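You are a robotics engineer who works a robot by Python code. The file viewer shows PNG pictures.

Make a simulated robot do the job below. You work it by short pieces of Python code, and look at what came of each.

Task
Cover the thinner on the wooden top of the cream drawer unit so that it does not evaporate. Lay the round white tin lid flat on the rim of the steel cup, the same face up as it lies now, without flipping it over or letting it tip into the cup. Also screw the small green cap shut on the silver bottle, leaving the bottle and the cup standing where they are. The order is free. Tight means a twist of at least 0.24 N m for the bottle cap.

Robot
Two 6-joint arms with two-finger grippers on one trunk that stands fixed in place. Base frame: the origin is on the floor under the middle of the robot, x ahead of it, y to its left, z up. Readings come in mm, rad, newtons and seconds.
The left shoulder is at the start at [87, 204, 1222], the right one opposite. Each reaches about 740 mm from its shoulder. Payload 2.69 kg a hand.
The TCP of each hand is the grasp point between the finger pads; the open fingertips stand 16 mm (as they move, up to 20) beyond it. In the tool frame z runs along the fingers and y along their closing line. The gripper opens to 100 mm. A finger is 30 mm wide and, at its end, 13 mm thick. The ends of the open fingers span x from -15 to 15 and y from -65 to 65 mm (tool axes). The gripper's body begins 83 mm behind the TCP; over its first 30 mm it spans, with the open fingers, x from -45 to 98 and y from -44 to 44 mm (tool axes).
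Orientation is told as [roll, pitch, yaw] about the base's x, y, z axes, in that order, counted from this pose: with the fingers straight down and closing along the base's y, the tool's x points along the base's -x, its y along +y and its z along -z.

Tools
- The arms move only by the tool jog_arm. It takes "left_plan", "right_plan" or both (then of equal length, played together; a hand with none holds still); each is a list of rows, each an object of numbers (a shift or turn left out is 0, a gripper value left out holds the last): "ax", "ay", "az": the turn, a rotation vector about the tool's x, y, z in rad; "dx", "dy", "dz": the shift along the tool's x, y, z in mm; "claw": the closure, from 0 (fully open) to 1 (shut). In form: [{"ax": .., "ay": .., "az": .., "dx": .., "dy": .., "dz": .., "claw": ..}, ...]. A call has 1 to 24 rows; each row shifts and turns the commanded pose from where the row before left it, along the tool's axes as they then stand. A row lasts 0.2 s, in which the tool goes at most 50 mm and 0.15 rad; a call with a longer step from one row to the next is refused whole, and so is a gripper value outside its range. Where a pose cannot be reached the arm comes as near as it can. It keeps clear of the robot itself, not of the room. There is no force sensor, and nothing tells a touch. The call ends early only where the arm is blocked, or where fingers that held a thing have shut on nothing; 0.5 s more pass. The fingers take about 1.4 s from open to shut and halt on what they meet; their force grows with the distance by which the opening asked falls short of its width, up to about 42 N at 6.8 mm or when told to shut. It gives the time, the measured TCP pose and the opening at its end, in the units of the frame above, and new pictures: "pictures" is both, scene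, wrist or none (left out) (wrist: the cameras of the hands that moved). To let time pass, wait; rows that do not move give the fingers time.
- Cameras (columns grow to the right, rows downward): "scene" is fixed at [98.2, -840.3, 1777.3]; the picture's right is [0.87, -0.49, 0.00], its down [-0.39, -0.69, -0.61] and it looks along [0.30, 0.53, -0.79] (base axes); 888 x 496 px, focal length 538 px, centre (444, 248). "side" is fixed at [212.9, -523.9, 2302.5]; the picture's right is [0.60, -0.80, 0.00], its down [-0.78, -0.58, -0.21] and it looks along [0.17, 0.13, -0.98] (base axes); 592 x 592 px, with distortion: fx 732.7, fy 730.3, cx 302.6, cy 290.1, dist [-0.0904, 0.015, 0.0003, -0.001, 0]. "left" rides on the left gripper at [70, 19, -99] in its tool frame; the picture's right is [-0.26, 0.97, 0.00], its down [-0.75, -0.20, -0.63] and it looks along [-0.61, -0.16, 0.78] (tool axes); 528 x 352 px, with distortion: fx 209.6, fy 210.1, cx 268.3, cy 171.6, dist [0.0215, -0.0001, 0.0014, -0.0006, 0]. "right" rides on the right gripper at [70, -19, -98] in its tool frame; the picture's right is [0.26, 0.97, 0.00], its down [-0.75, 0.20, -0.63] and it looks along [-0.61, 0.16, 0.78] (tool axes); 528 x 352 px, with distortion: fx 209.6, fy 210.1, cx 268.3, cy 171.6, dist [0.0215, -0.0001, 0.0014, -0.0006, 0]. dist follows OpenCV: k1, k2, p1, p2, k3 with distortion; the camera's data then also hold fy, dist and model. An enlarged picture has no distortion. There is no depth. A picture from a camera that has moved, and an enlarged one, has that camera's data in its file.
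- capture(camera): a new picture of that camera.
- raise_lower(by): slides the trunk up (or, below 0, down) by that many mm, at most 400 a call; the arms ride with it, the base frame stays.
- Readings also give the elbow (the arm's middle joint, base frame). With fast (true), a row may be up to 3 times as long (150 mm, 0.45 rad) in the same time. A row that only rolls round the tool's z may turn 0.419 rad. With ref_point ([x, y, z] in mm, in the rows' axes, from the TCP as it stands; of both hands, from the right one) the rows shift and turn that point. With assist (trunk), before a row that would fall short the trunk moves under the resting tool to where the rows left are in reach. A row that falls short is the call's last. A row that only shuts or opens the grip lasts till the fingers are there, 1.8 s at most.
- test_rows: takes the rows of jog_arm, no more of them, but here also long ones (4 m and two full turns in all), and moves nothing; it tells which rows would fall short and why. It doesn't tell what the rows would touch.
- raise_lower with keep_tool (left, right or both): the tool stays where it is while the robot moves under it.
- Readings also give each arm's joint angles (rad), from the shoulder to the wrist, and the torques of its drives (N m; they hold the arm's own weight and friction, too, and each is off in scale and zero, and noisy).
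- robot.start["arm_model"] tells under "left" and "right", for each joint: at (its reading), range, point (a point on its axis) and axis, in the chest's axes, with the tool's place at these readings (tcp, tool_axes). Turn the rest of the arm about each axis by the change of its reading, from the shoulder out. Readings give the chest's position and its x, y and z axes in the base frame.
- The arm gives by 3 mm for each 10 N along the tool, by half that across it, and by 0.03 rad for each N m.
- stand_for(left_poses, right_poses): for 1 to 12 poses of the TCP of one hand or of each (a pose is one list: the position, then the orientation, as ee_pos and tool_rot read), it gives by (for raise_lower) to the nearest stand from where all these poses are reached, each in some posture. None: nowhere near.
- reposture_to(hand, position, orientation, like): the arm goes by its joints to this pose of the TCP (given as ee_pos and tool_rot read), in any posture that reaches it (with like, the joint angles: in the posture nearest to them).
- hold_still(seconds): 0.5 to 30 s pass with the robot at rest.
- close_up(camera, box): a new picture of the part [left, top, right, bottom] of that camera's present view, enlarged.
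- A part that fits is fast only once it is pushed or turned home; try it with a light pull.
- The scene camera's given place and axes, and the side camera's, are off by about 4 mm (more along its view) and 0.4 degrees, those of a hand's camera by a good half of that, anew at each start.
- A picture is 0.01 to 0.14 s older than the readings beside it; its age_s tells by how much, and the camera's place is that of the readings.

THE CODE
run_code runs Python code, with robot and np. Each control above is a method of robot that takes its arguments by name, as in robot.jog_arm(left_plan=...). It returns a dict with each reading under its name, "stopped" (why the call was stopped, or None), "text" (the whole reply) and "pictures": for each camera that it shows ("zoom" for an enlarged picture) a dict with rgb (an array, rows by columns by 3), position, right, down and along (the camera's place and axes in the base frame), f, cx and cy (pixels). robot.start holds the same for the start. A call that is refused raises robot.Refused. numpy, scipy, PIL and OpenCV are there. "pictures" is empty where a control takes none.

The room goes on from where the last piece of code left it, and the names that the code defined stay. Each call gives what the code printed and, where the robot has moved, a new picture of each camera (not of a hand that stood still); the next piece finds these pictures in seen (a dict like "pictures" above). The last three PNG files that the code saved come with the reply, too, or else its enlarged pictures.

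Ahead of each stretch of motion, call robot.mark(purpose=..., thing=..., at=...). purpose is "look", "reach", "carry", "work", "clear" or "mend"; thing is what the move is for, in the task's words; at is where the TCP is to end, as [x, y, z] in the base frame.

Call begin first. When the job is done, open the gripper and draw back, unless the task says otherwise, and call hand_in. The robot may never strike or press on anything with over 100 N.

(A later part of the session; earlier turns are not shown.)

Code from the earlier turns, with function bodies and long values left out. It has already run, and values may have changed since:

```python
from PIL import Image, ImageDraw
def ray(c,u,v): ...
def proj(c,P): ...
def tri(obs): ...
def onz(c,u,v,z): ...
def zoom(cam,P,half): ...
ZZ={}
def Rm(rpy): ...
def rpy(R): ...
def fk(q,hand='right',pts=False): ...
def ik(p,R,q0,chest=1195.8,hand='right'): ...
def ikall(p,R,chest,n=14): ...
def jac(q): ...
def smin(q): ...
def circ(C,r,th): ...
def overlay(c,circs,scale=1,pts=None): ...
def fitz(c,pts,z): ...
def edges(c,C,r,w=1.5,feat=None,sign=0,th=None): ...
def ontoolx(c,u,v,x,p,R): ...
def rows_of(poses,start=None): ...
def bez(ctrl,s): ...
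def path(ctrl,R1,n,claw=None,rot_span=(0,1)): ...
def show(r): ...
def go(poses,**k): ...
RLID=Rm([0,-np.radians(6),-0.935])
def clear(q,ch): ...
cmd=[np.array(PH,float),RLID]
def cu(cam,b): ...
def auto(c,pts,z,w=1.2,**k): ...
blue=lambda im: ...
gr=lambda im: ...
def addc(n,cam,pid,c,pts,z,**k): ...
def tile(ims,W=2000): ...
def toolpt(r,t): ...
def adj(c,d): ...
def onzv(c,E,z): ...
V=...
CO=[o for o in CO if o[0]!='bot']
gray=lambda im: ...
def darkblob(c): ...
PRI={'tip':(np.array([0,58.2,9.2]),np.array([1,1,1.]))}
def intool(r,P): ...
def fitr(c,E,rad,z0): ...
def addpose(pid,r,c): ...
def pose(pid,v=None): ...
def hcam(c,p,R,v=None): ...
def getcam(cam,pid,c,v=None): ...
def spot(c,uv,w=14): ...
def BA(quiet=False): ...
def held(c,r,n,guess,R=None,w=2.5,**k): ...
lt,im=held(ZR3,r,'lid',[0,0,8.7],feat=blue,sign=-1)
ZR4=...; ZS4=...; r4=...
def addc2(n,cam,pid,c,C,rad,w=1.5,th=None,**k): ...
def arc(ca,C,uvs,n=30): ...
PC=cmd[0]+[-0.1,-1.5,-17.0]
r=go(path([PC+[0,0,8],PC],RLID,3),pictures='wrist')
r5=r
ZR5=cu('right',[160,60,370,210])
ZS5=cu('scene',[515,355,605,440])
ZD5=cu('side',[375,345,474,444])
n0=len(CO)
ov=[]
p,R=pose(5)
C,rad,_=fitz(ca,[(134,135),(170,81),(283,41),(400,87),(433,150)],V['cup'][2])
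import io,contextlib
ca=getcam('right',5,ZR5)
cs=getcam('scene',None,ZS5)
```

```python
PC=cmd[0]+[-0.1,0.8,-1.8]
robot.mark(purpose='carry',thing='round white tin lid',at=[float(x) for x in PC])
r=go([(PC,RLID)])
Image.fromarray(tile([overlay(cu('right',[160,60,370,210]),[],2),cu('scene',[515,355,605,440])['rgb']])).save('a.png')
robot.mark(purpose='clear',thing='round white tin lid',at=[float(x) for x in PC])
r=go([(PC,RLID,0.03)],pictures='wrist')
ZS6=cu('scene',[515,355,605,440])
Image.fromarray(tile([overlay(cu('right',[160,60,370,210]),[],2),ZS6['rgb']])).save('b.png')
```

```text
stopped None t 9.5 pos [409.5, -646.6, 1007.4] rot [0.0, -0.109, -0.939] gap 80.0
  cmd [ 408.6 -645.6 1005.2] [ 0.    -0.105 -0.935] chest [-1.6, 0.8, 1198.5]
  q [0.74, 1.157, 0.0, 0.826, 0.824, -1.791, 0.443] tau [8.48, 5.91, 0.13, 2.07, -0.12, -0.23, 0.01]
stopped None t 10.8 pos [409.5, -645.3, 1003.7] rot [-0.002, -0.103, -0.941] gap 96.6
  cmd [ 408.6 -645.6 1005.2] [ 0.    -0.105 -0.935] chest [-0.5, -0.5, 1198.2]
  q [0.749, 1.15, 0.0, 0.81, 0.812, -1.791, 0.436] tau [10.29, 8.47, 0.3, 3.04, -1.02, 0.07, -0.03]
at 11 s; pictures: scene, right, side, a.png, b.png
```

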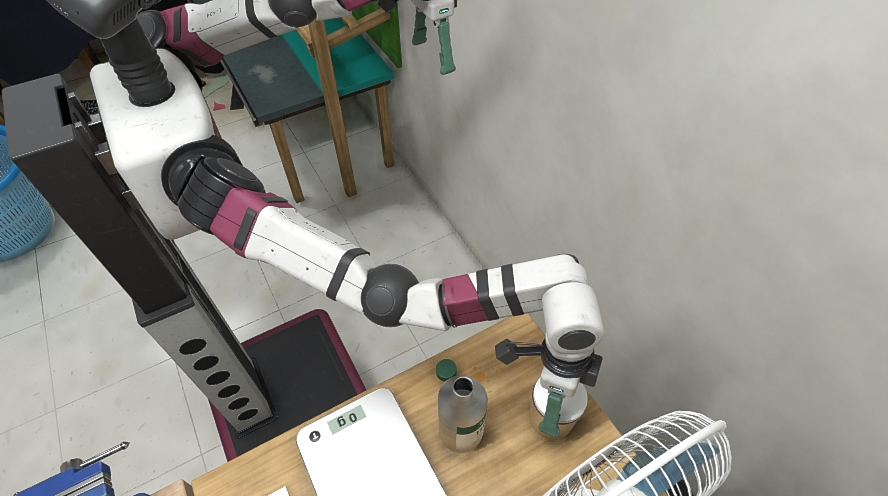

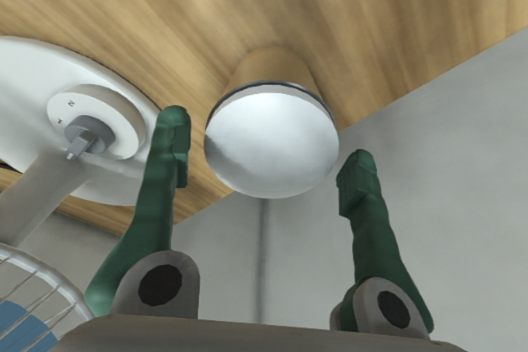

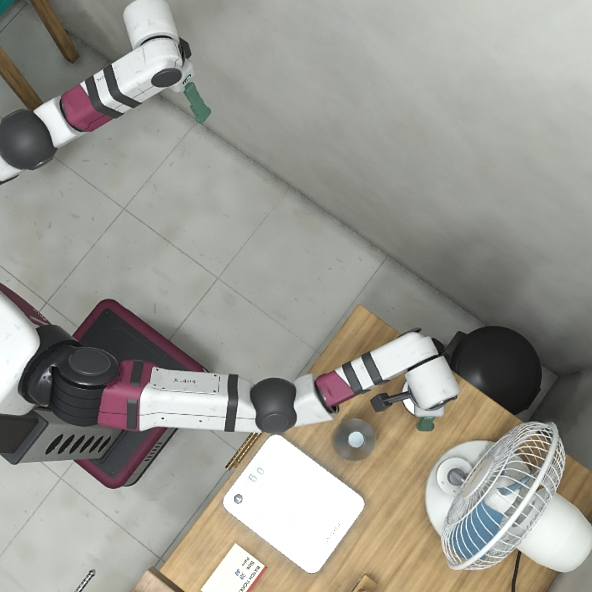

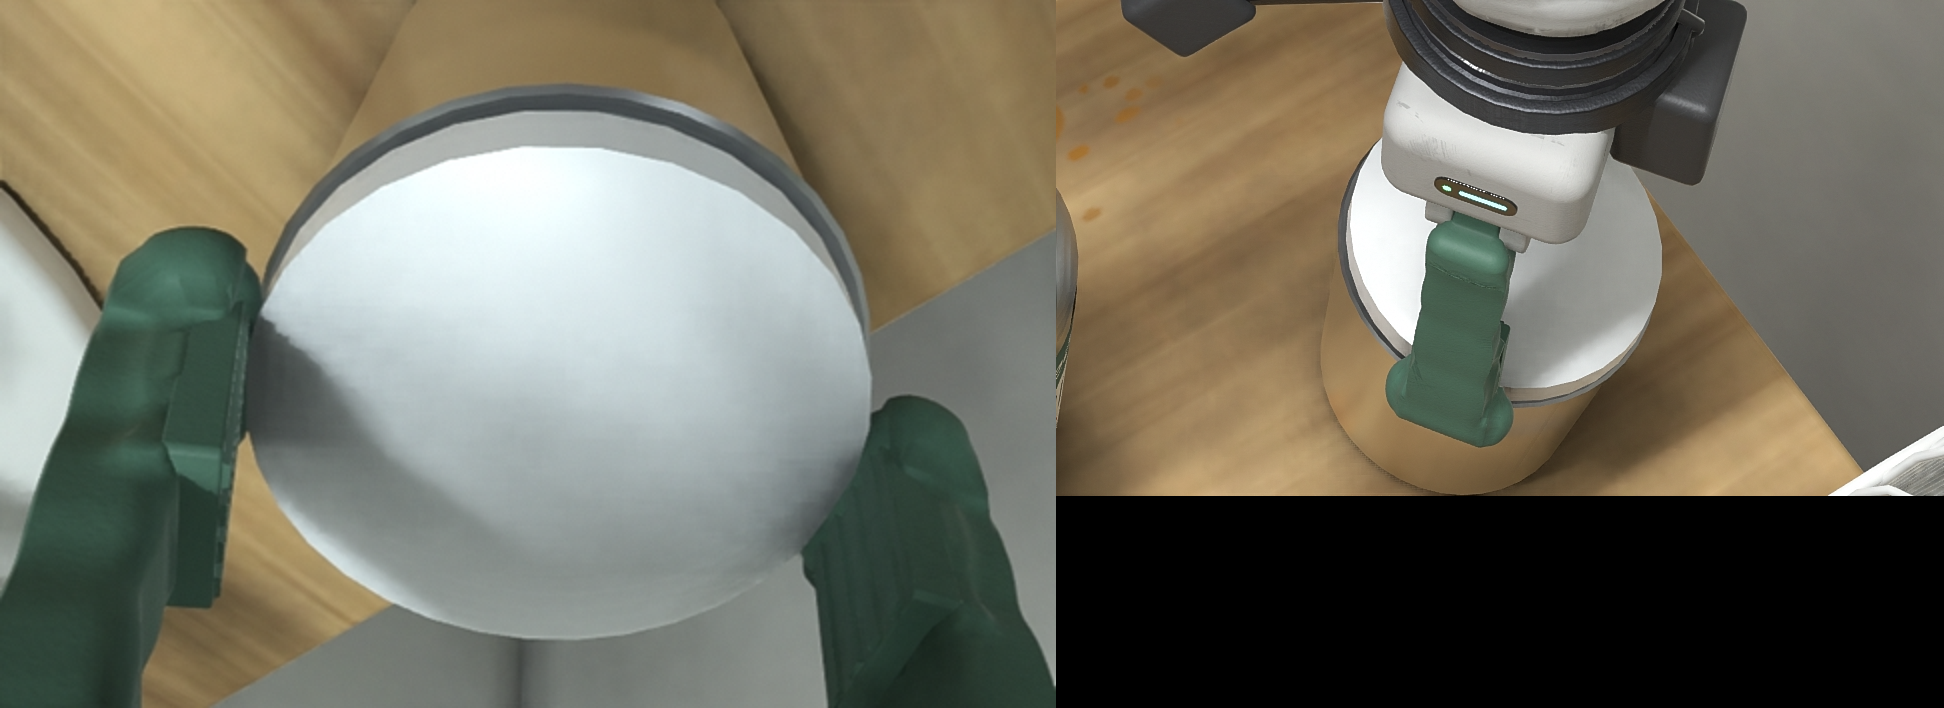

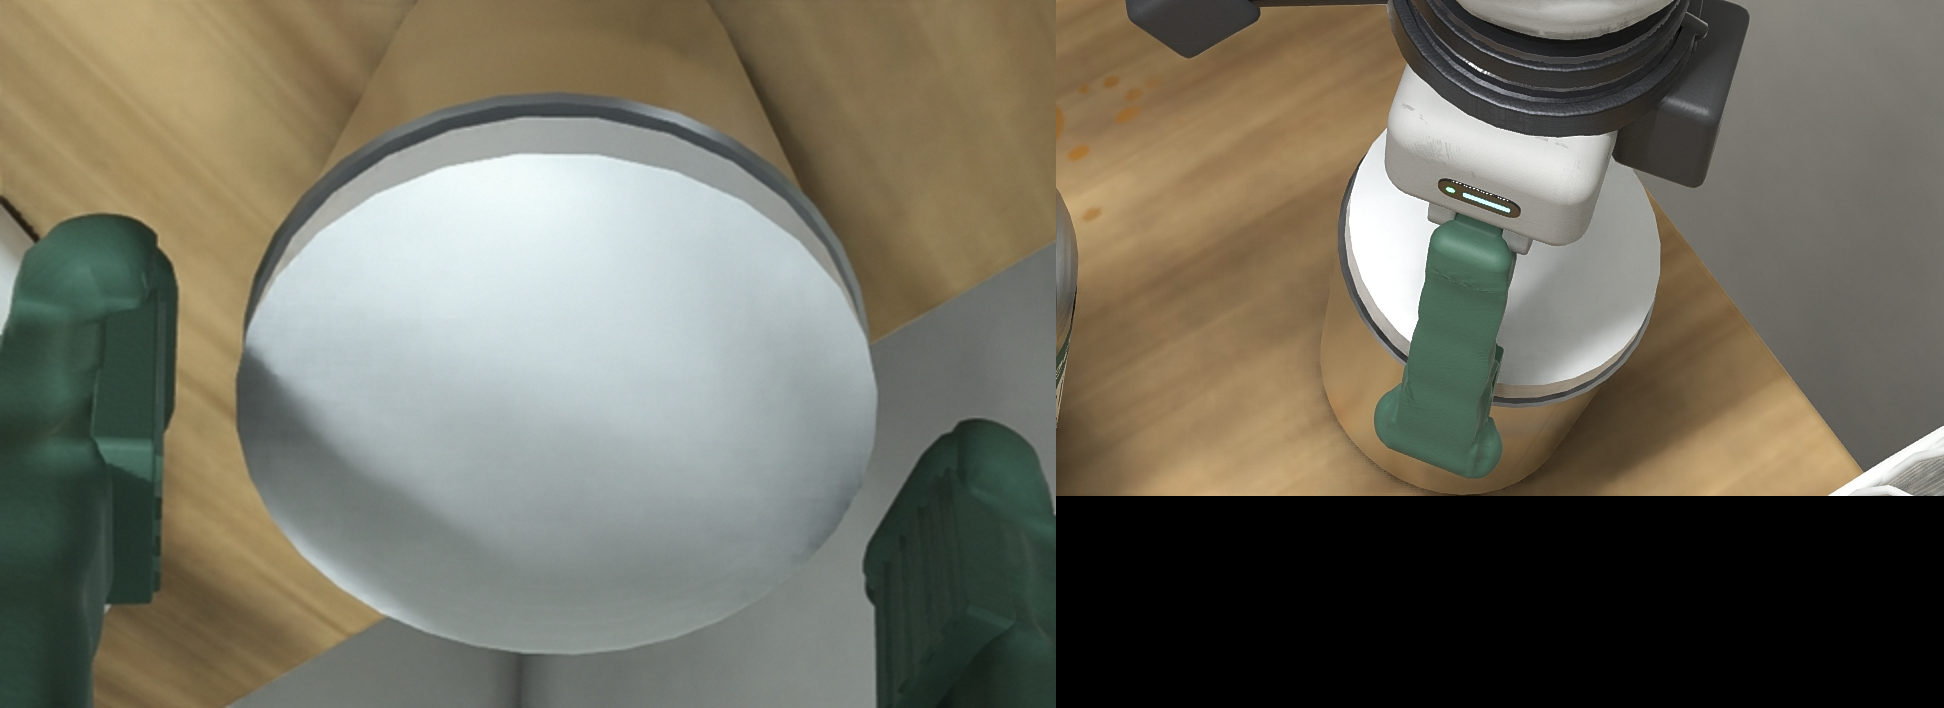

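```python
robot.mark(purpose='clear',thing='round white tin lid',at=[float(x) for x in cmd[0]+[0,0,70]])
r=robot.raise_lower(by=70);cmd[0]=cmd[0]+[0,0,70];show(r);print(r['trunk travel left (down, up)'])
def path2(ctrl,rpy0,rpy1,n,claw=None,rot_end=1.0):
    s=np.linspace(0,1,400);B=bez([cmd[0]]+list(ctrl),s)
    L=np.r_[0,np.cumsum(np.linalg.norm(np.diff(B,axis=0),axis=1)+1e-9)];L/=L[-1]
    t=np.arange(1,n+1)/n;e=0.35*t+0.65*(3*t**2-2*t**3)
    return [(np.array([np.interp(x,L,B[:,k]) for k in range(3)]),Rm(np.array(rpy0)+(np.array(rpy1)-rpy0)*min(1,tt/rot_end)),claw(tt) if callable(claw) else claw) for x,tt in zip(e,t)]
YC=2.15;CAP=V['cap'][:2]
pp=path2([[370,-560,1075],[CAP[0]+5,CAP[1]+10,1060],[CAP[0],CAP[1],950]],rpy(RLID),[0,0,YC],21,claw=lambda t:0.03+0.39*np.clip((t-.3)/.5,0,1))
q=np.array(r['right_joint angles']);ch=r['chest position'][2]
for P,R,c in pp:
    q,e=ik(P,R,q,ch);cam=P+R@[85,-19,-83]
    print(P.round(),round(e,1),round(smin(q),3),'tcp-bottle',round(np.linalg.norm(P[:2]-V['bot'][:2])),'cam',round(np.linalg.norm(cam[:2]-V['bot'][:2])),round(cam[2]),clear(q,ch)[0])
print(q)
print(robot.test_rows(right_plan=rows_of(pp+[([CAP[0],CAP[1],921],Rm([0,0,YC]))]))['text'])
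```

```text
stopped None t 12.2 pos [409.7, -645.9, 1073.8] rot [-0.002, -0.101, -0.939] gap 96.6
  cmd [ 408.6 -645.6 1075.2] [ 0.    -0.105 -0.935] chest [0.5, -1.2, 1267.3]
  q [0.745, 1.15, 0.0, 0.815, 0.815, -1.792, 0.438] tau [11.19, 8.49, 0.15, 2.52, -1.26, 0.04, -0.05]
[-825.0, 115.0]
[ 406. -641. 1075.] 0.0 0.029 tcp-bottle 146 cam 58 1149 [187, 161, 161, 229, 144]
[ 403. -634. 1075.] 0.0 0.033 tcp-bottle 140 cam 48 1150 [185, 159, 159, 227, 139]
[ 399. -625. 1075.] 0.0 0.036 tcp-bottle 134 cam 40 1150 [185, 159, 159, 224, 134]
[ 394. -615. 1074.] 0.0 0.04 tcp-bottle 127 cam 33 1150 [189, 162, 162, 221, 128]
[ 388. -604. 1074.] 0.0 0.042 tcp-bottle 119 cam 29 1150 [196, 166, 166, 218, 122]
[ 381. -592. 1072.] 0.0 0.043 tcp-bottle 111 cam 25 1149 [206, 174, 174, 214, 116]
[ 374. -580. 1070.] 0.0 0.043 tcp-bottle 104 cam 22 1147 [219, 184, 182, 210, 110]
[ 365. -567. 1068.] 0.0 0.041 tcp-bottle 99 cam 20 1145 [234, 195, 191, 206, 104]
[ 357. -553. 1064.] 0.0 0.037 tcp-bottle 95 cam 18 1141 [251, 208, 199, 202, 99]
[ 348. -541. 1058.] 0.0 0.033 tcp-bottle 93 cam 16 1137 [268, 222, 204, 197, 94]
[ 339. -528. 1052.] 0.0 0.028 tcp-bottle 93 cam 15 1130 [285, 235, 206, 191, 91]
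[ 330. -517. 1043.] 0.0 0.023 tcp-bottle 95 cam 16 1122 [299, 244, 204, 184, 87]
[ 322. -508. 1033.] 0.0 0.02 tcp-bottle 98 cam 19 1112 [306, 248, 200, 176, 85]
[ 316. -500. 1021.] 0.0 0.021 tcp-bottle 102 cam 25 1101 [304, 244, 194, 167, 84]
[ 310. -495. 1008.] 0.0 0.025 tcp-bottle 104 cam 33 1089 [295, 233, 187, 158, 84]
[ 306. -491.  996.] 0.0 0.03 tcp-bottle 106 cam 43 1076 [283, 220, 179, 149, 81]
[ 303. -489.  983.] 0.0 0.035 tcp-bottle 107 cam 54 1065 [272, 208, 171, 140, 75]
[ 302. -489.  973.] 0.0 0.04 tcp-bottle 107 cam 66 1054 [263, 197, 163, 132, 71]
[ 300. -489.  963.] 0.0 0.044 tcp-bottle 107 cam 77 1045 [256, 190, 157, 125, 68]
[ 300. -489.  955.] 0.0 0.047 tcp-bottle 106 cam 89 1038 [252, 185, 153, 120, 67]
[ 300. -490.  950.] 0.0 0.049 tcp-bottle 106 cam 101 1033 [250, 182, 150, 117, 66]
[-0.253  1.305  0.     2.004  1.239 -1.457 -1.805]
every row is in reach
at 12 s; pictures: scene, right, left, side
```

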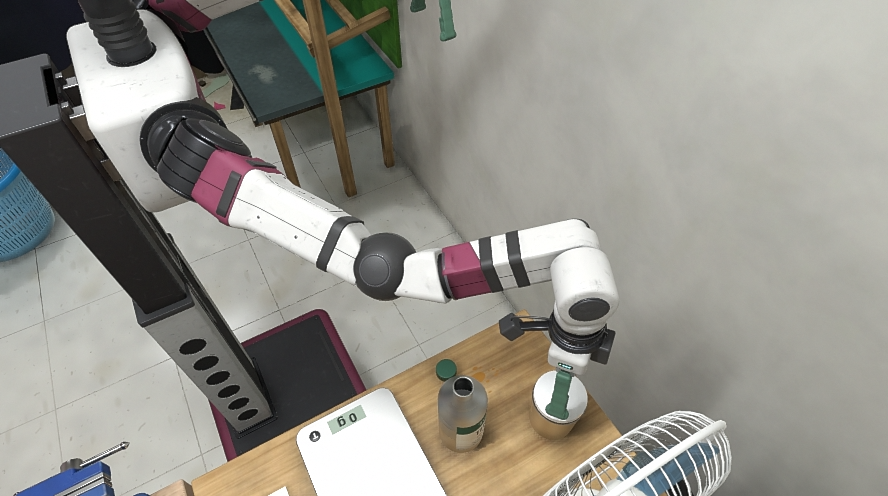

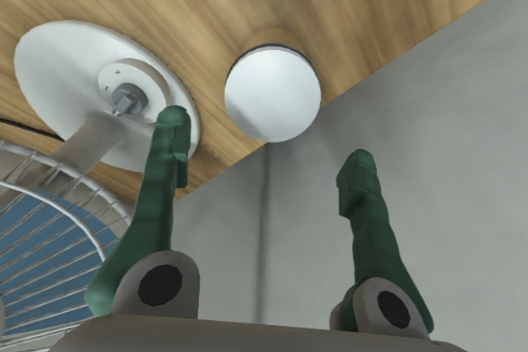

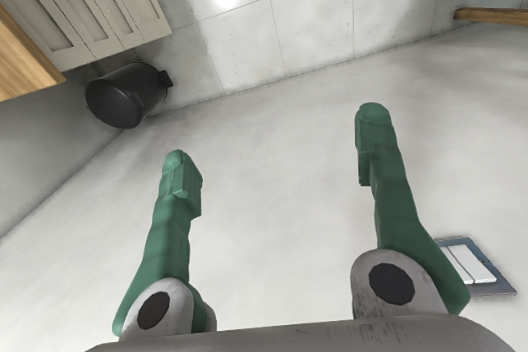

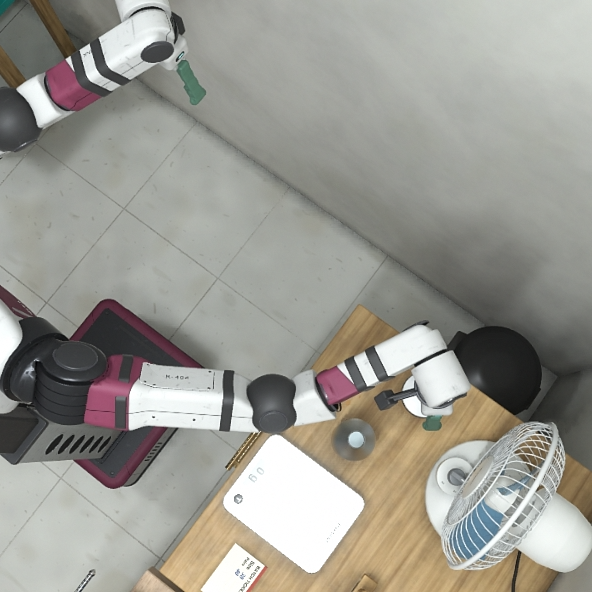

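```python
def dbot(X):
    h=np.linalg.norm(X[:,:2]-V['bot'][:2],axis=1)
    return min(np.hypot(np.maximum(h-rr,0),np.maximum(X[:,2]-zz,0)).min() for rr,zz in ((16,1078),(22,1060),(30,1052),(38,1042)))
def dcup(X): return np.hypot(np.maximum(np.linalg.norm(X[:,:2]-V['cup'][:2],axis=1)-42,0),np.maximum(X[:,2]-1000,0)).min()
def boxp(xs,ys,zs): return np.array([[x,y,z] for x in np.linspace(*xs,5) for y in np.linspace(*ys,5) for z in np.linspace(*zs,5)])
def handclear(P,R,c):
    g=max(50*(1-c)+15,48)
    ring=np.array([[46*np.cos(t),46*np.sin(t),z] for t in np.linspace(0,6.28,24) for z in (-83,-110,-140,-170)])
    parts=[boxp((40,100),(-44,6),(-135,-83)),boxp((-16,16),(-g,g),(-83,20)),ring,boxp((-62,-30),(-25,25),(-160,-100))]
    return [int(min(dbot(P+a@R.T),dcup(P+a@R.T))) for a in parts]
YC=2.4
pp=path2([[405,-540,1070],[350,-455,1040],[CAP[0],CAP[1]+8,1000],[CAP[0],CAP[1],950]],rpy(RLID),[0,0,YC],23,claw=lambda t:0.03+0.39*np.clip((t-.2)/.5,0,1))
q=np.array(r['right_joint angles'])
for P,R,c in pp+[(np.r_[CAP,921],Rm([0,0,YC]),.42)]:
    q,e=ik(P,R,q,ch);print(P.round(),round(e,1),round(smin(q),3),handclear(P,R,c))
print(robot.test_rows(right_plan=rows_of(pp+[([CAP[0],CAP[1],921],Rm([0,0,YC]))]))['text'])
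```

```text
[ 408. -640. 1075.] 0.0 0.028 [71, 53, 108, 173]
[ 408. -633. 1074.] 0.0 0.031 [70, 53, 106, 173]
[ 407. -625. 1074.] 0.0 0.035 [70, 52, 103, 172]
[ 406. -615. 1073.] 0.0 0.038 [70, 51, 101, 171]
[ 404. -603. 1071.] 0.0 0.041 [69, 50, 98, 169]
[ 401. -591. 1070.] 0.0 0.044 [67, 48, 95, 166]
[ 398. -578. 1067.] 0.0 0.046 [65, 46, 92, 163]
[ 394. -564. 1065.] 0.0 0.048 [62, 43, 88, 160]
[ 388. -551. 1061.] 0.0 0.048 [59, 40, 85, 157]
[ 382. -537. 1057.] 0.0 0.048 [55, 38, 82, 154]
[ 375. -524. 1052.] 0.0 0.047 [51, 43, 79, 152]
[ 366. -512. 1046.] 0.0 0.045 [45, 53, 76, 149]
[ 357. -502. 1038.] 0.0 0.043 [39, 66, 72, 146]
[ 347. -493. 1030.] 0.0 0.04 [32, 67, 68, 141]
[ 337. -487. 1021.] 0.0 0.038 [25, 65, 63, 134]
[ 327. -483. 1011.] 0.0 0.037 [21, 61, 59, 126]
[ 319. -482. 1000.] 0.0 0.036 [23, 55, 51, 117]
[ 311. -482.  990.] 0.0 0.037 [25, 48, 42, 107]
[ 306. -484.  980.] 0.0 0.039 [26, 40, 34, 97]
[ 303. -486.  970.] 0.0 0.042 [28, 33, 28, 88]
[ 301. -487.  962.] 0.0 0.045 [35, 26, 23, 80]
[ 300. -489.  955.] 0.0 0.047 [44, 21, 22, 72]
[ 300. -490.  950.] 0.0 0.049 [51, 17, 21, 65]
[ 300. -490.  921.] 0.0 0.061 [51, 17, 21, 65]
every row is in reach
at 12 s; pictures: scene, side
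```

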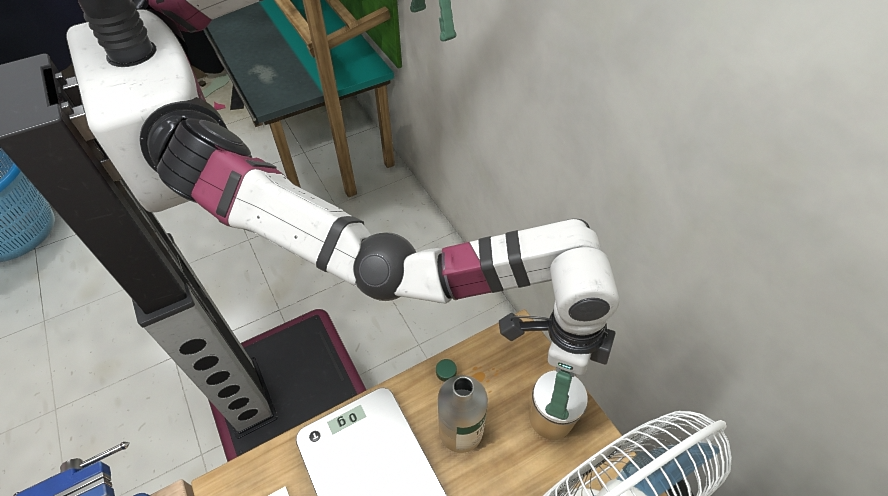

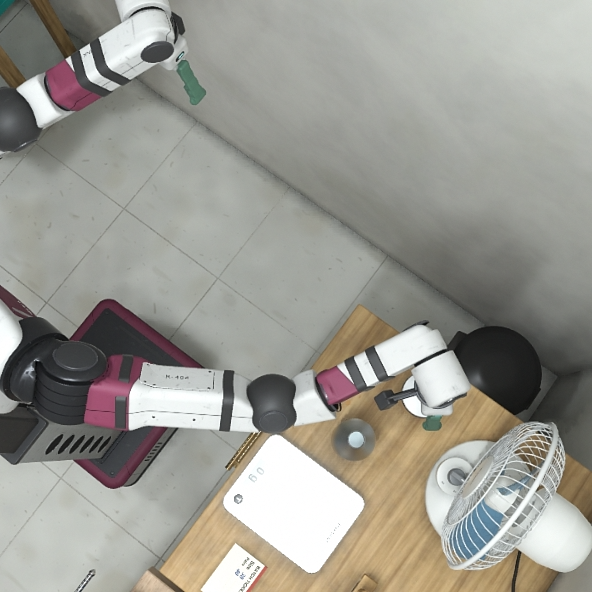

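```python
pp=path2([[405,-540,1072],[355,-455,1052],[CAP[0],CAP[1]+10,1012],[CAP[0],CAP[1],955]],rpy(RLID),[0,0,YC],23,claw=lambda t:0.03+0.39*np.clip((t-.2)/.5,0,1))
print(np.min([handclear(*p) for p in pp],0))
t=robot.test_rows(right_plan=rows_of(pp))['text'];print(t)
if 'short' not in t:
    robot.mark(purpose='reach',thing='small green cap',at=[float(CAP[0]),float(CAP[1]),921.0])
    r=go(pp,pictures='wrist');r6=r;addpose(6,r6,r['pictures']['right'])
    ZR6=zoom('right',V['cap'][:3],45);ZS6=cu('scene',[405,320,495,410]);ZD6=cu('side',[375,345,474,444])
    Image.fromarray(overlay(getcam('right',6,ZR6),[(V['cap'][:3],V['cap'][3])],2)).save('a.png');Image.fromarray(tile([ZS6['rgb'],ZD6['rgb']])).save('b.png')
```

```text
[23 17 21 66]
every row is in reach
stopped None t 17.3 pos [300.9, -489.8, 953.8] rot [-0.003, 0.0, 2.399] gap 58.6
  cmd [ 299.6 -489.5  955. ] [0.  0.  2.4] chest [0.2, -0.9, 1267.3]
  q [-0.267, 1.339, 0.0, 2.009, 1.267, -1.429, -2.051] tau [4.81, 7.91, 0.17, 1.26, -1.2, 0.11, -0.01]
6 read [300.9, -489.8, 953.8] [-0.003, 0.0, 2.399] cam [ 301.4 -489.6  953.7] [-0.004 -0.003  2.399]
at 17 s; pictures: scene, right, side, a.png, b.png
```

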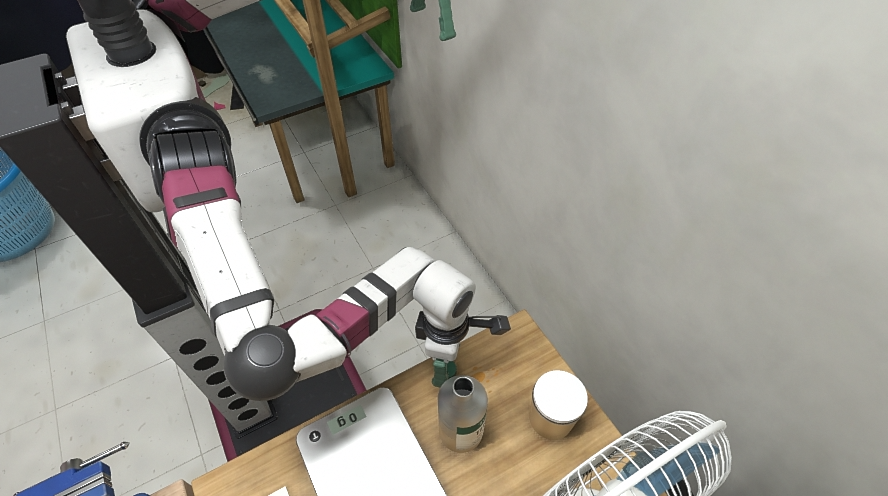

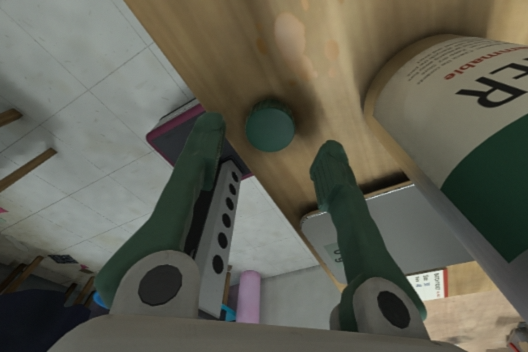

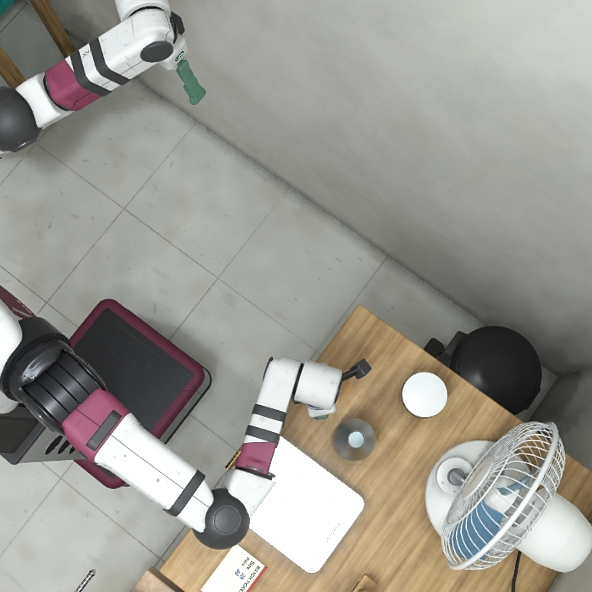

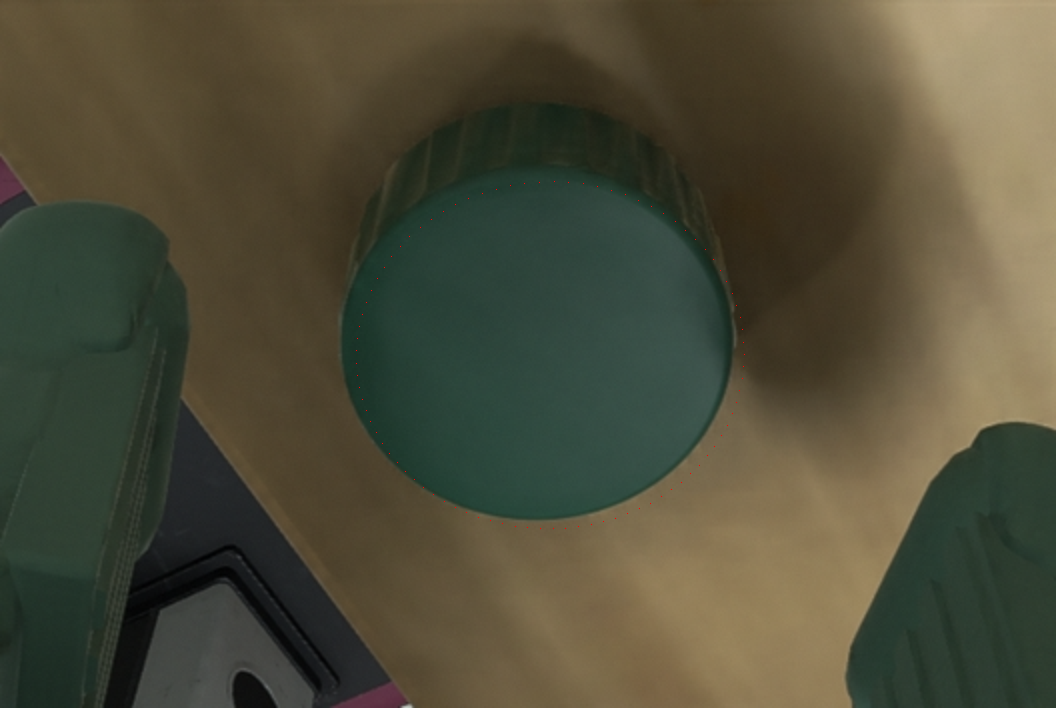

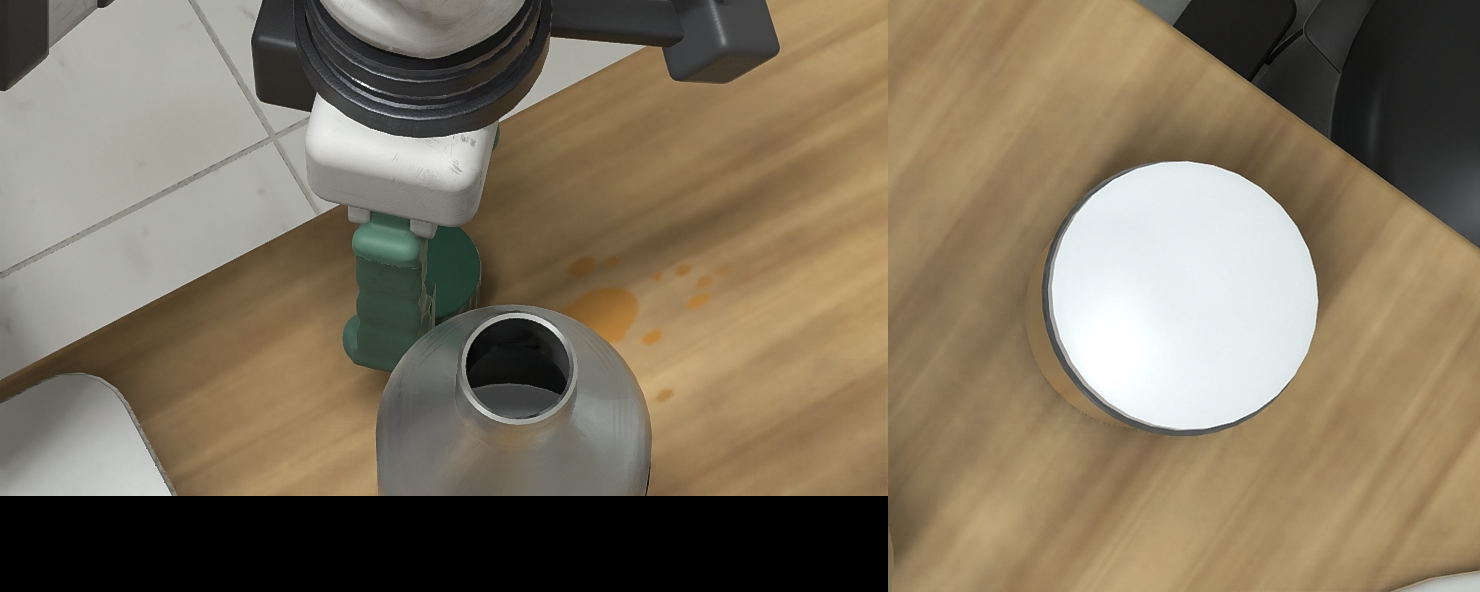

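```python
ov=[];ca=getcam('right',6,ZR6);C,rad,_=fitz(ca,[(171,168),(270,82),(366,165),(268,260)],V['cap'][2])
addc2('cap','right',6,ZR6,C,rad,w=1,feat=lambda im:im[...,1]+im[...,2]-2*im[...,0],sign=-1)
BA();p,R=pose(6);print('tcp',p,'cap-tcp',V['cap'][:3]-p)
ca=getcam('right',6,ZR6)
for h in (14,15,16,17,18): print(h,proj(ca,circ(V['cap'][:3]-[0,0,h],V['cap'][3],np.linspace(0,6.28,200)))[:,1].min()*2)
Image.fromarray(tile(ov)).save('a.png')
ZB0=cu('scene',[420,370,510,456]);ZB0d=cu('side',[305,390,404,489])
```

```text
cap right [ 301.244 -488.977  914.638] 18.11 0.028 68
cost 33.9312060219235
scene [ 2.71 -1.14  0.31  1.11 -0.79  4.67] +- [1.4 1.7 1.4 1.8 1.6 2. ]
side [ 2.81  2.47 -2.06 -2.28 -2.49  3.01] +- [2.  2.  2.1 1.4 1.5 1.9]
right [-1.32 -0.23 -0.56 -0.71 -2.31  5.83] +- [0.2 0.9 0.9 1.5 1.7 1.3]
table [900.6] +- [1.3]
lid [ 400.14 -519.45  911.44   39.91] +- [0.3 0.3 1.3 0.1]
cap [ 300.26 -489.37  914.91   17.98] +- [0.3 0.3 1.4 0.1]
bot [ 270.07 -590.54 1076.98   14.81] +- [0.3 0.3 1.3 0.1]
cup [ 409.64 -646.47  988.55   41.17] +- [0.3 0.3 1.3 0.1]
('p', 0) [-0.26  0.24 -0.05  1.49  0.    0.3 ] +- [0.4 0.4 0.4 1.3 1.3 1.3]
('p', 1) [ 0.34 -0.25  0.07 -0.28 -0.06 -0.08] +- [0.3 0.3 0.3 1.4 1.5 1.4]
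pad [ 10.49  42.94 -21.94] +- [0.2 0.2 1.3]
pado [ 11.01  47.76 -23.62] +- [0.8 0.6 1.6]
piv [ 12.47  31.84 -76.04] +- [0.6 0.4 1.3]
tip [-0.   58.67  9.17] +- [1.  0.6 0.9]
('p', 2) [ 0.52  0.02 -0.08 -0.48 -0.23  0.24] +- [0.3 0.3 0.3 1.4 1.5 1.4]
tip2 [-0.   56.19 10.12] +- [1.  0.7 0.9]
('p', 4) [-0.37  0.19 -0.1  -0.12  0.02  0.01] +- [0.3 0.3 0.4 1.5 1.5 1.5]
lid2 [ 409.73 -644.95 1015.66   39.83] +- [0.4 0.3 1.3 0. ]
('p', 5) [ 0.28  0.35  0.27 -0.26 -0.02  0.03] +- [0.3 0.3 0.4 1.5 1.5 1.5]
lid3 [ 409.75 -647.38  999.56   39.82] +- [0.4 0.3 1.3 0. ]
('p', 6) [-0.57 -0.43 -0.14 -0.23  0.06 -0.  ] +- [0.4 0.4 0.4 1.5 1.5 1.5]
tcp [ 300.578 -490.108  953.627] cap-tcp [ -0.321   0.74  -38.716]
14 106.76719624713576
15 102.81868767088963
16 98.90999109523625
17 95.04050741616572
18 91.20964949035601
at 17 s; pictures: a.png
```

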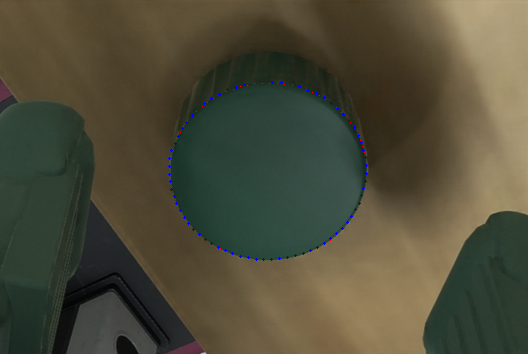

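```python
PG2=cmd[0]+[-0.4,0.7,-31.7];RC=cmd[1]
robot.mark(purpose='reach',thing='small green cap',at=[float(x) for x in PG2])
r=go(path([PG2+[0,0,15],PG2],RC,3,claw=0.5)+[(PG2,RC,1.0)],pictures='wrist');r7=r;addpose(7,r7,r['pictures']['right'])
CB=[215,105,335,185]
ZR7=cu('right',CB);gf=lambda im:im[...,1]+im[...,2]-2*im[...,0]
Image.fromarray(overlay(getcam('right',7,ZR7),[(V['cap'][:3],V['cap'][3])],2)).save('a.png')
```

```text
stopped None t 19.3 pos [302.2, -488.6, 922.9] rot [0.003, 0.0, 2.399] gap 35.9
  cmd [ 299.2 -488.8  923.3] [0.  0.  2.4] chest [0.1, -0.8, 1267.3]
  q [-0.211, 1.154, 0.0, 1.951, 1.117, -1.534, -2.115] tau [4.8, 7.27, 0.2, 1.66, -1.16, 0.05, -0.05]
7 read [302.2, -488.6, 922.9] [0.003, 0.0, 2.399] cam [ 301.7 -488.3  922.2] [ 0.003 -0.003  2.399]
at 19 s; pictures: scene, right, side, a.png
```

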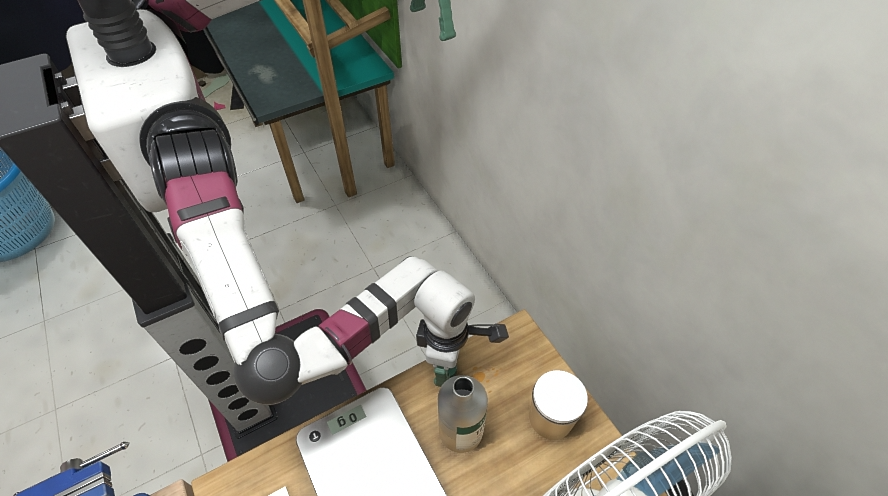

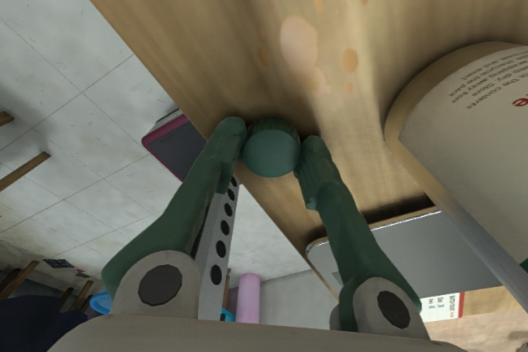

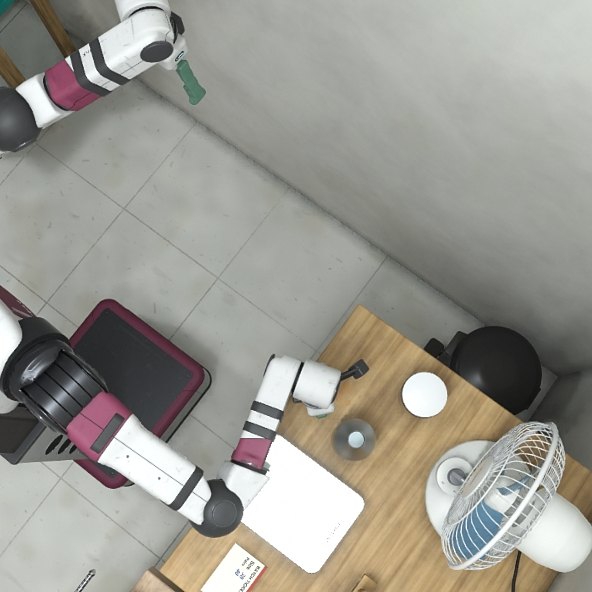

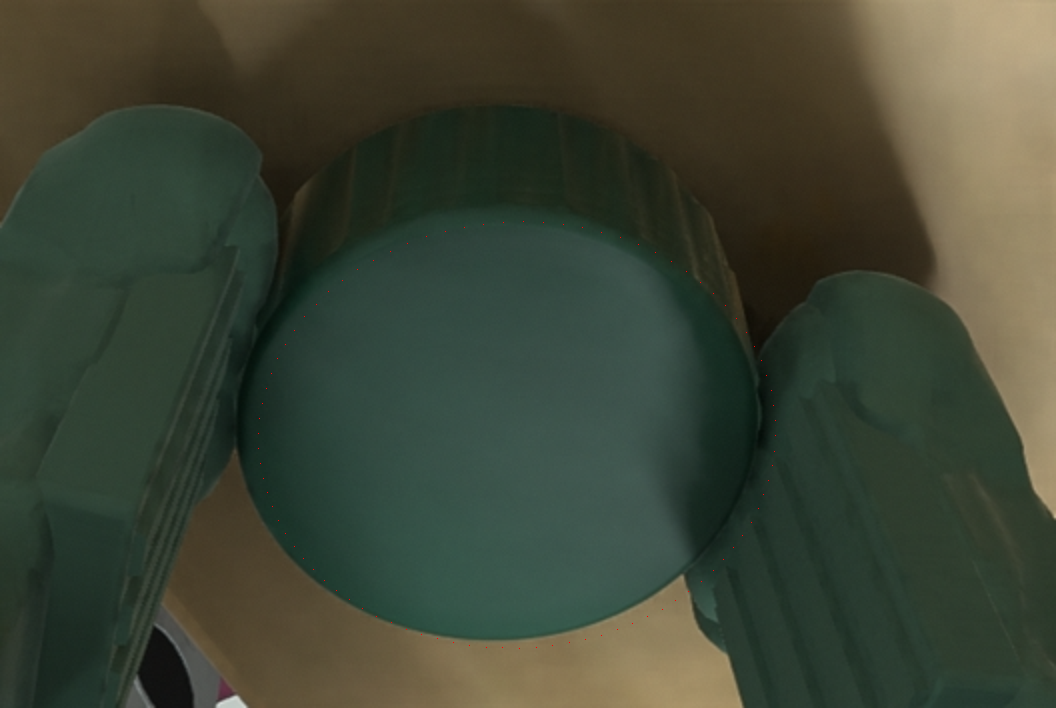

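```python
ca=getcam('right',7,ZR7);p,R=pose(7)
pts=np.array([(238,425),(495,204),(758,420),(490,639),(300,570),(685,572),(320,262),(680,262)])/2
C,rad,e=fitr(ca,pts,V['cap'][3],915);ct=R.T@(C-p);print(C,e,'cap in tool',ct)
robot.mark(purpose='carry',thing='small green cap',at=[270.0,-590.5,1095.0])
r=robot.raise_lower(by=114);cmd[0]=cmd[0]+[0,0,114];show(r);print(r['trunk travel left (down, up)'])
BOT=V['bot'][:2];YB=2.85
off=Rm([0,0,YB])@ct;HB=np.r_[BOT-off[:2],1108]
pp=path2([[299,-488,1125],[290,-520,1128],[HB[0],HB[1],1120],HB],[0,0,YC],[0,0,YB],9)
q=np.array(r['right_joint angles']);ch=r['chest position'][2]
for P,R,c in pp:
    q,e=ik(P,R,q,ch);print(P.round(),round(e,1),round(smin(q),3),handclear(P,R,.64),q)
print(robot.test_rows(right_plan=rows_of(pp+[(HB-[0,0,20],Rm([0,0,y])) for y in (YB,1.5,0,-1.5,-2.9)]))['text'])
```

```text
[ 302.452 -488.991  916.031] 0.06280340158151532 cap in tool [0.749 0.038 6.503]
stopped None t 21.2 pos [300.5, -489.2, 1035.6] rot [0.001, 0.0, 2.399] gap 35.9
  cmd [ 299.2 -488.8 1037.3] [0.  0.  2.4] chest [0.1, -1.5, 1380.7]
  q [-0.213, 1.154, 0.0, 1.951, 1.117, -1.532, -2.115] tau [4.6, 7.72, -0.03, 1.87, -0.97, 0.09, 0.0]
[-939.0, 1.0]
[ 299. -489. 1047.] 0.0 0.056 [91, 17, 68, 110] [-0.233  1.217  0.     1.977  1.168 -1.499 -2.138]
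[ 299. -490. 1064.] 0.0 0.049 [102, 16, 81, 119] [-0.259  1.313  0.     2.006  1.244 -1.449 -2.154]
[ 297. -494. 1084.] 0.0 0.039 [115, 23, 97, 131] [-0.311  1.461  0.     2.026  1.353 -1.347 -2.179]
[ 294. -505. 1104.] 0.0 0.024 [127, 22, 112, 141] [-0.42   1.674  0.     2.012  1.507 -1.156 -2.25 ]
[ 288. -526. 1117.] 0.7 0.0 [131, 18, 121, 145] [-0.667  1.994  0.     1.931  1.784 -0.813 -2.438]
[ 282. -548. 1120.] 2.1 0.0 [129, 21, 124, 144] [-0.709  2.023  0.     1.832  1.902 -0.795 -2.634]
[ 276. -568. 1118.] 0.0 0.0 [125, 20, 123, 141] [-0.765  2.046  0.     1.751  1.999 -0.76  -2.808]
[ 271. -583. 1114.] 0.0 0.016 [121, 16, 121, 137] [-0.583  1.832  0.     1.712  1.799 -0.979 -2.831]
[ 269. -590. 1108.] 0.0 0.023 [115, 10, 116, 130] [-0.516  1.744  0.     1.681  1.727 -1.06  -2.892]
right hand would fall short: row 6 (row 6: the arm can't take that pose from this posture; short by 24.0 mm and 0.052 rad; another posture of the arm reaches the last pose; with assist the robot looks for a place from which the rows are in reach)
at 21 s; pictures: scene, right, left, side
```

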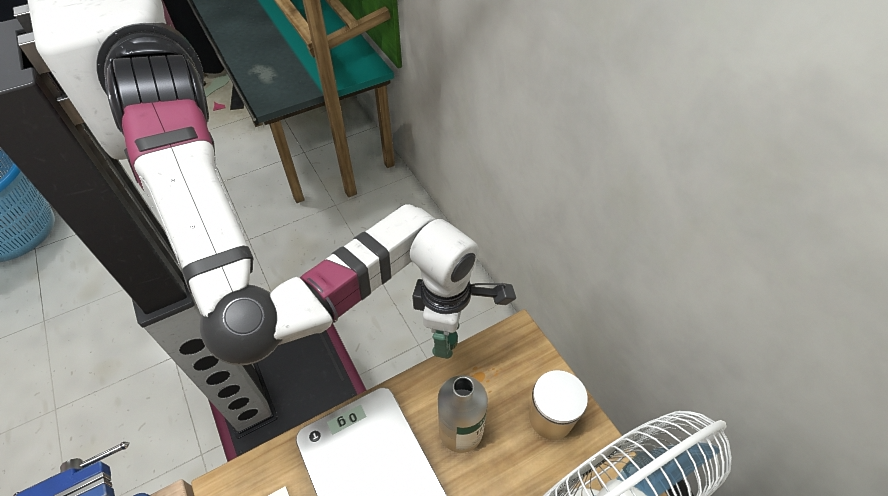

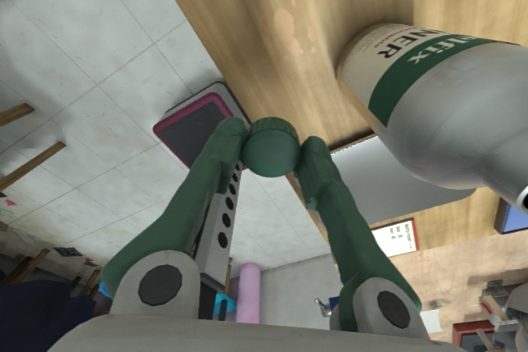

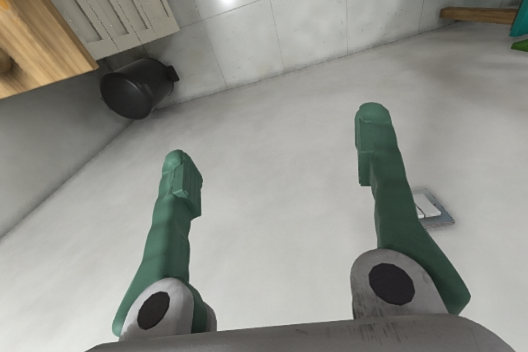

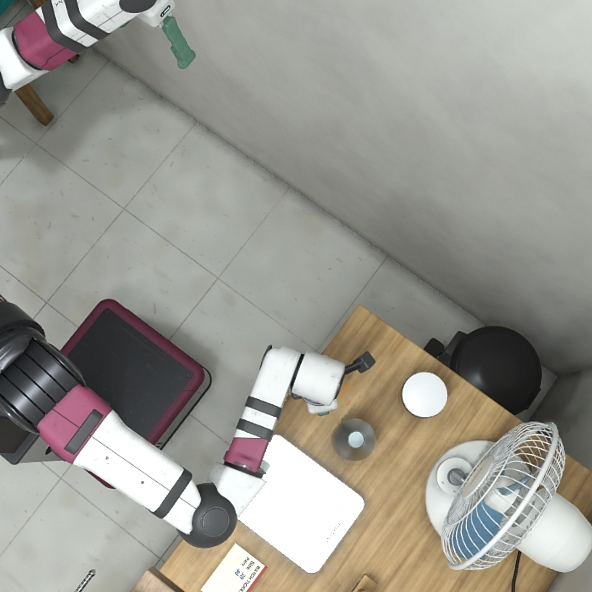

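```python
YB=2.88;HB=np.r_[BOT-off[:2]-[1.0,0],1108.5]
pp=path2([[303,-490,1112],[312,-520,1118],[292,-575,1114],HB],[0,0,YC],[0,0,YB],10)
q=np.array(r['right_joint angles'])
for P,R,c in pp:
    q,e=ik(P,R,q,ch);print(P.round(),round(e,1),round(smin(q),3),handclear(P,R,.64),q)
t=robot.test_rows(right_plan=rows_of(pp+[(HB-[0,0,20],Rm([0,0,y])) for y in (YB,1.5,0,-1.5,-2.9)]))['text'];print(t)
if 'short' not in t:
    r=go(pp,pictures='wrist');r8=r;addpose(8,r8,r['pictures']['right'])
    ZR8=cu('right',[215,95,335,185]);ZS8=cu('scene',[420,345,510,431])
    Image.fromarray(overlay(getcam('right',8,ZR8),[(V['bot'][:3],V['bot'][3])],2)).save('a.png');Image.fromarray(overlay(getcam('scene',8,ZS8),[(V['bot'][:3],V['bot'][3])],1)).save('b.png')
```

```text
[ 300. -489. 1046.] 0.0 0.056 [90, 17, 67, 109] [-0.227  1.206  0.     1.971  1.161 -1.505 -2.142]
[ 301. -490. 1059.] 0.0 0.051 [100, 16, 77, 116] [-0.241  1.278  0.     1.991  1.22  -1.474 -2.164]
[ 302. -494. 1076.] 0.0 0.045 [111, 19, 90, 124] [-0.26   1.378  0.     2.001  1.302 -1.421 -2.195]
[ 303. -503. 1094.] 0.0 0.037 [122, 25, 103, 133] [-0.288  1.494  0.     1.986  1.399 -1.345 -2.254]
[ 303. -520. 1107.] 0.0 0.031 [128, 16, 113, 137] [-0.325  1.594  0.     1.932  1.494 -1.268 -2.36 ]
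[ 298. -540. 1112.] 0.0 0.028 [127, 14, 117, 136] [-0.363  1.653  0.     1.86   1.566 -1.211 -2.492]
[ 292. -559. 1113.] 0.0 0.026 [124, 14, 117, 135] [-0.399  1.684  0.     1.791  1.617 -1.17  -2.623]
[ 283. -574. 1112.] 0.0 0.025 [121, 13, 117, 133] [-0.439  1.706  0.     1.735  1.661 -1.132 -2.743]
[ 275. -585. 1110.] 0.0 0.024 [118, 11, 117, 132] [-0.486  1.732  0.     1.699  1.704 -1.087 -2.845]
[ 268. -590. 1108.] 0.0 0.022 [115, 10, 116, 131] [-0.533  1.76   0.     1.683  1.742 -1.041 -2.926]
every row is in reach
stopped None t 23.7 pos [267.6, -589.7, 1108.2] rot [0.001, 0.002, 2.881] gap 35.9
  cmd [ 268.4 -590.3 1108.5] [0.   0.   2.88] chest [-0.3, -1.3, 1380.8]
  q [-0.557, 1.778, 0.0, 1.691, 1.756, -1.016, -2.925] tau [4.4, 7.76, -0.04, -1.26, -0.78, 0.11, -0.06]
8 read [267.6, -589.7, 1108.2] [0.001, 0.002, 2.881] cam [ 268.8 -588.1 1107.8] [0.001 0.001 2.881]
at 24 s; pictures: scene, right, side, a.png, b.png
```

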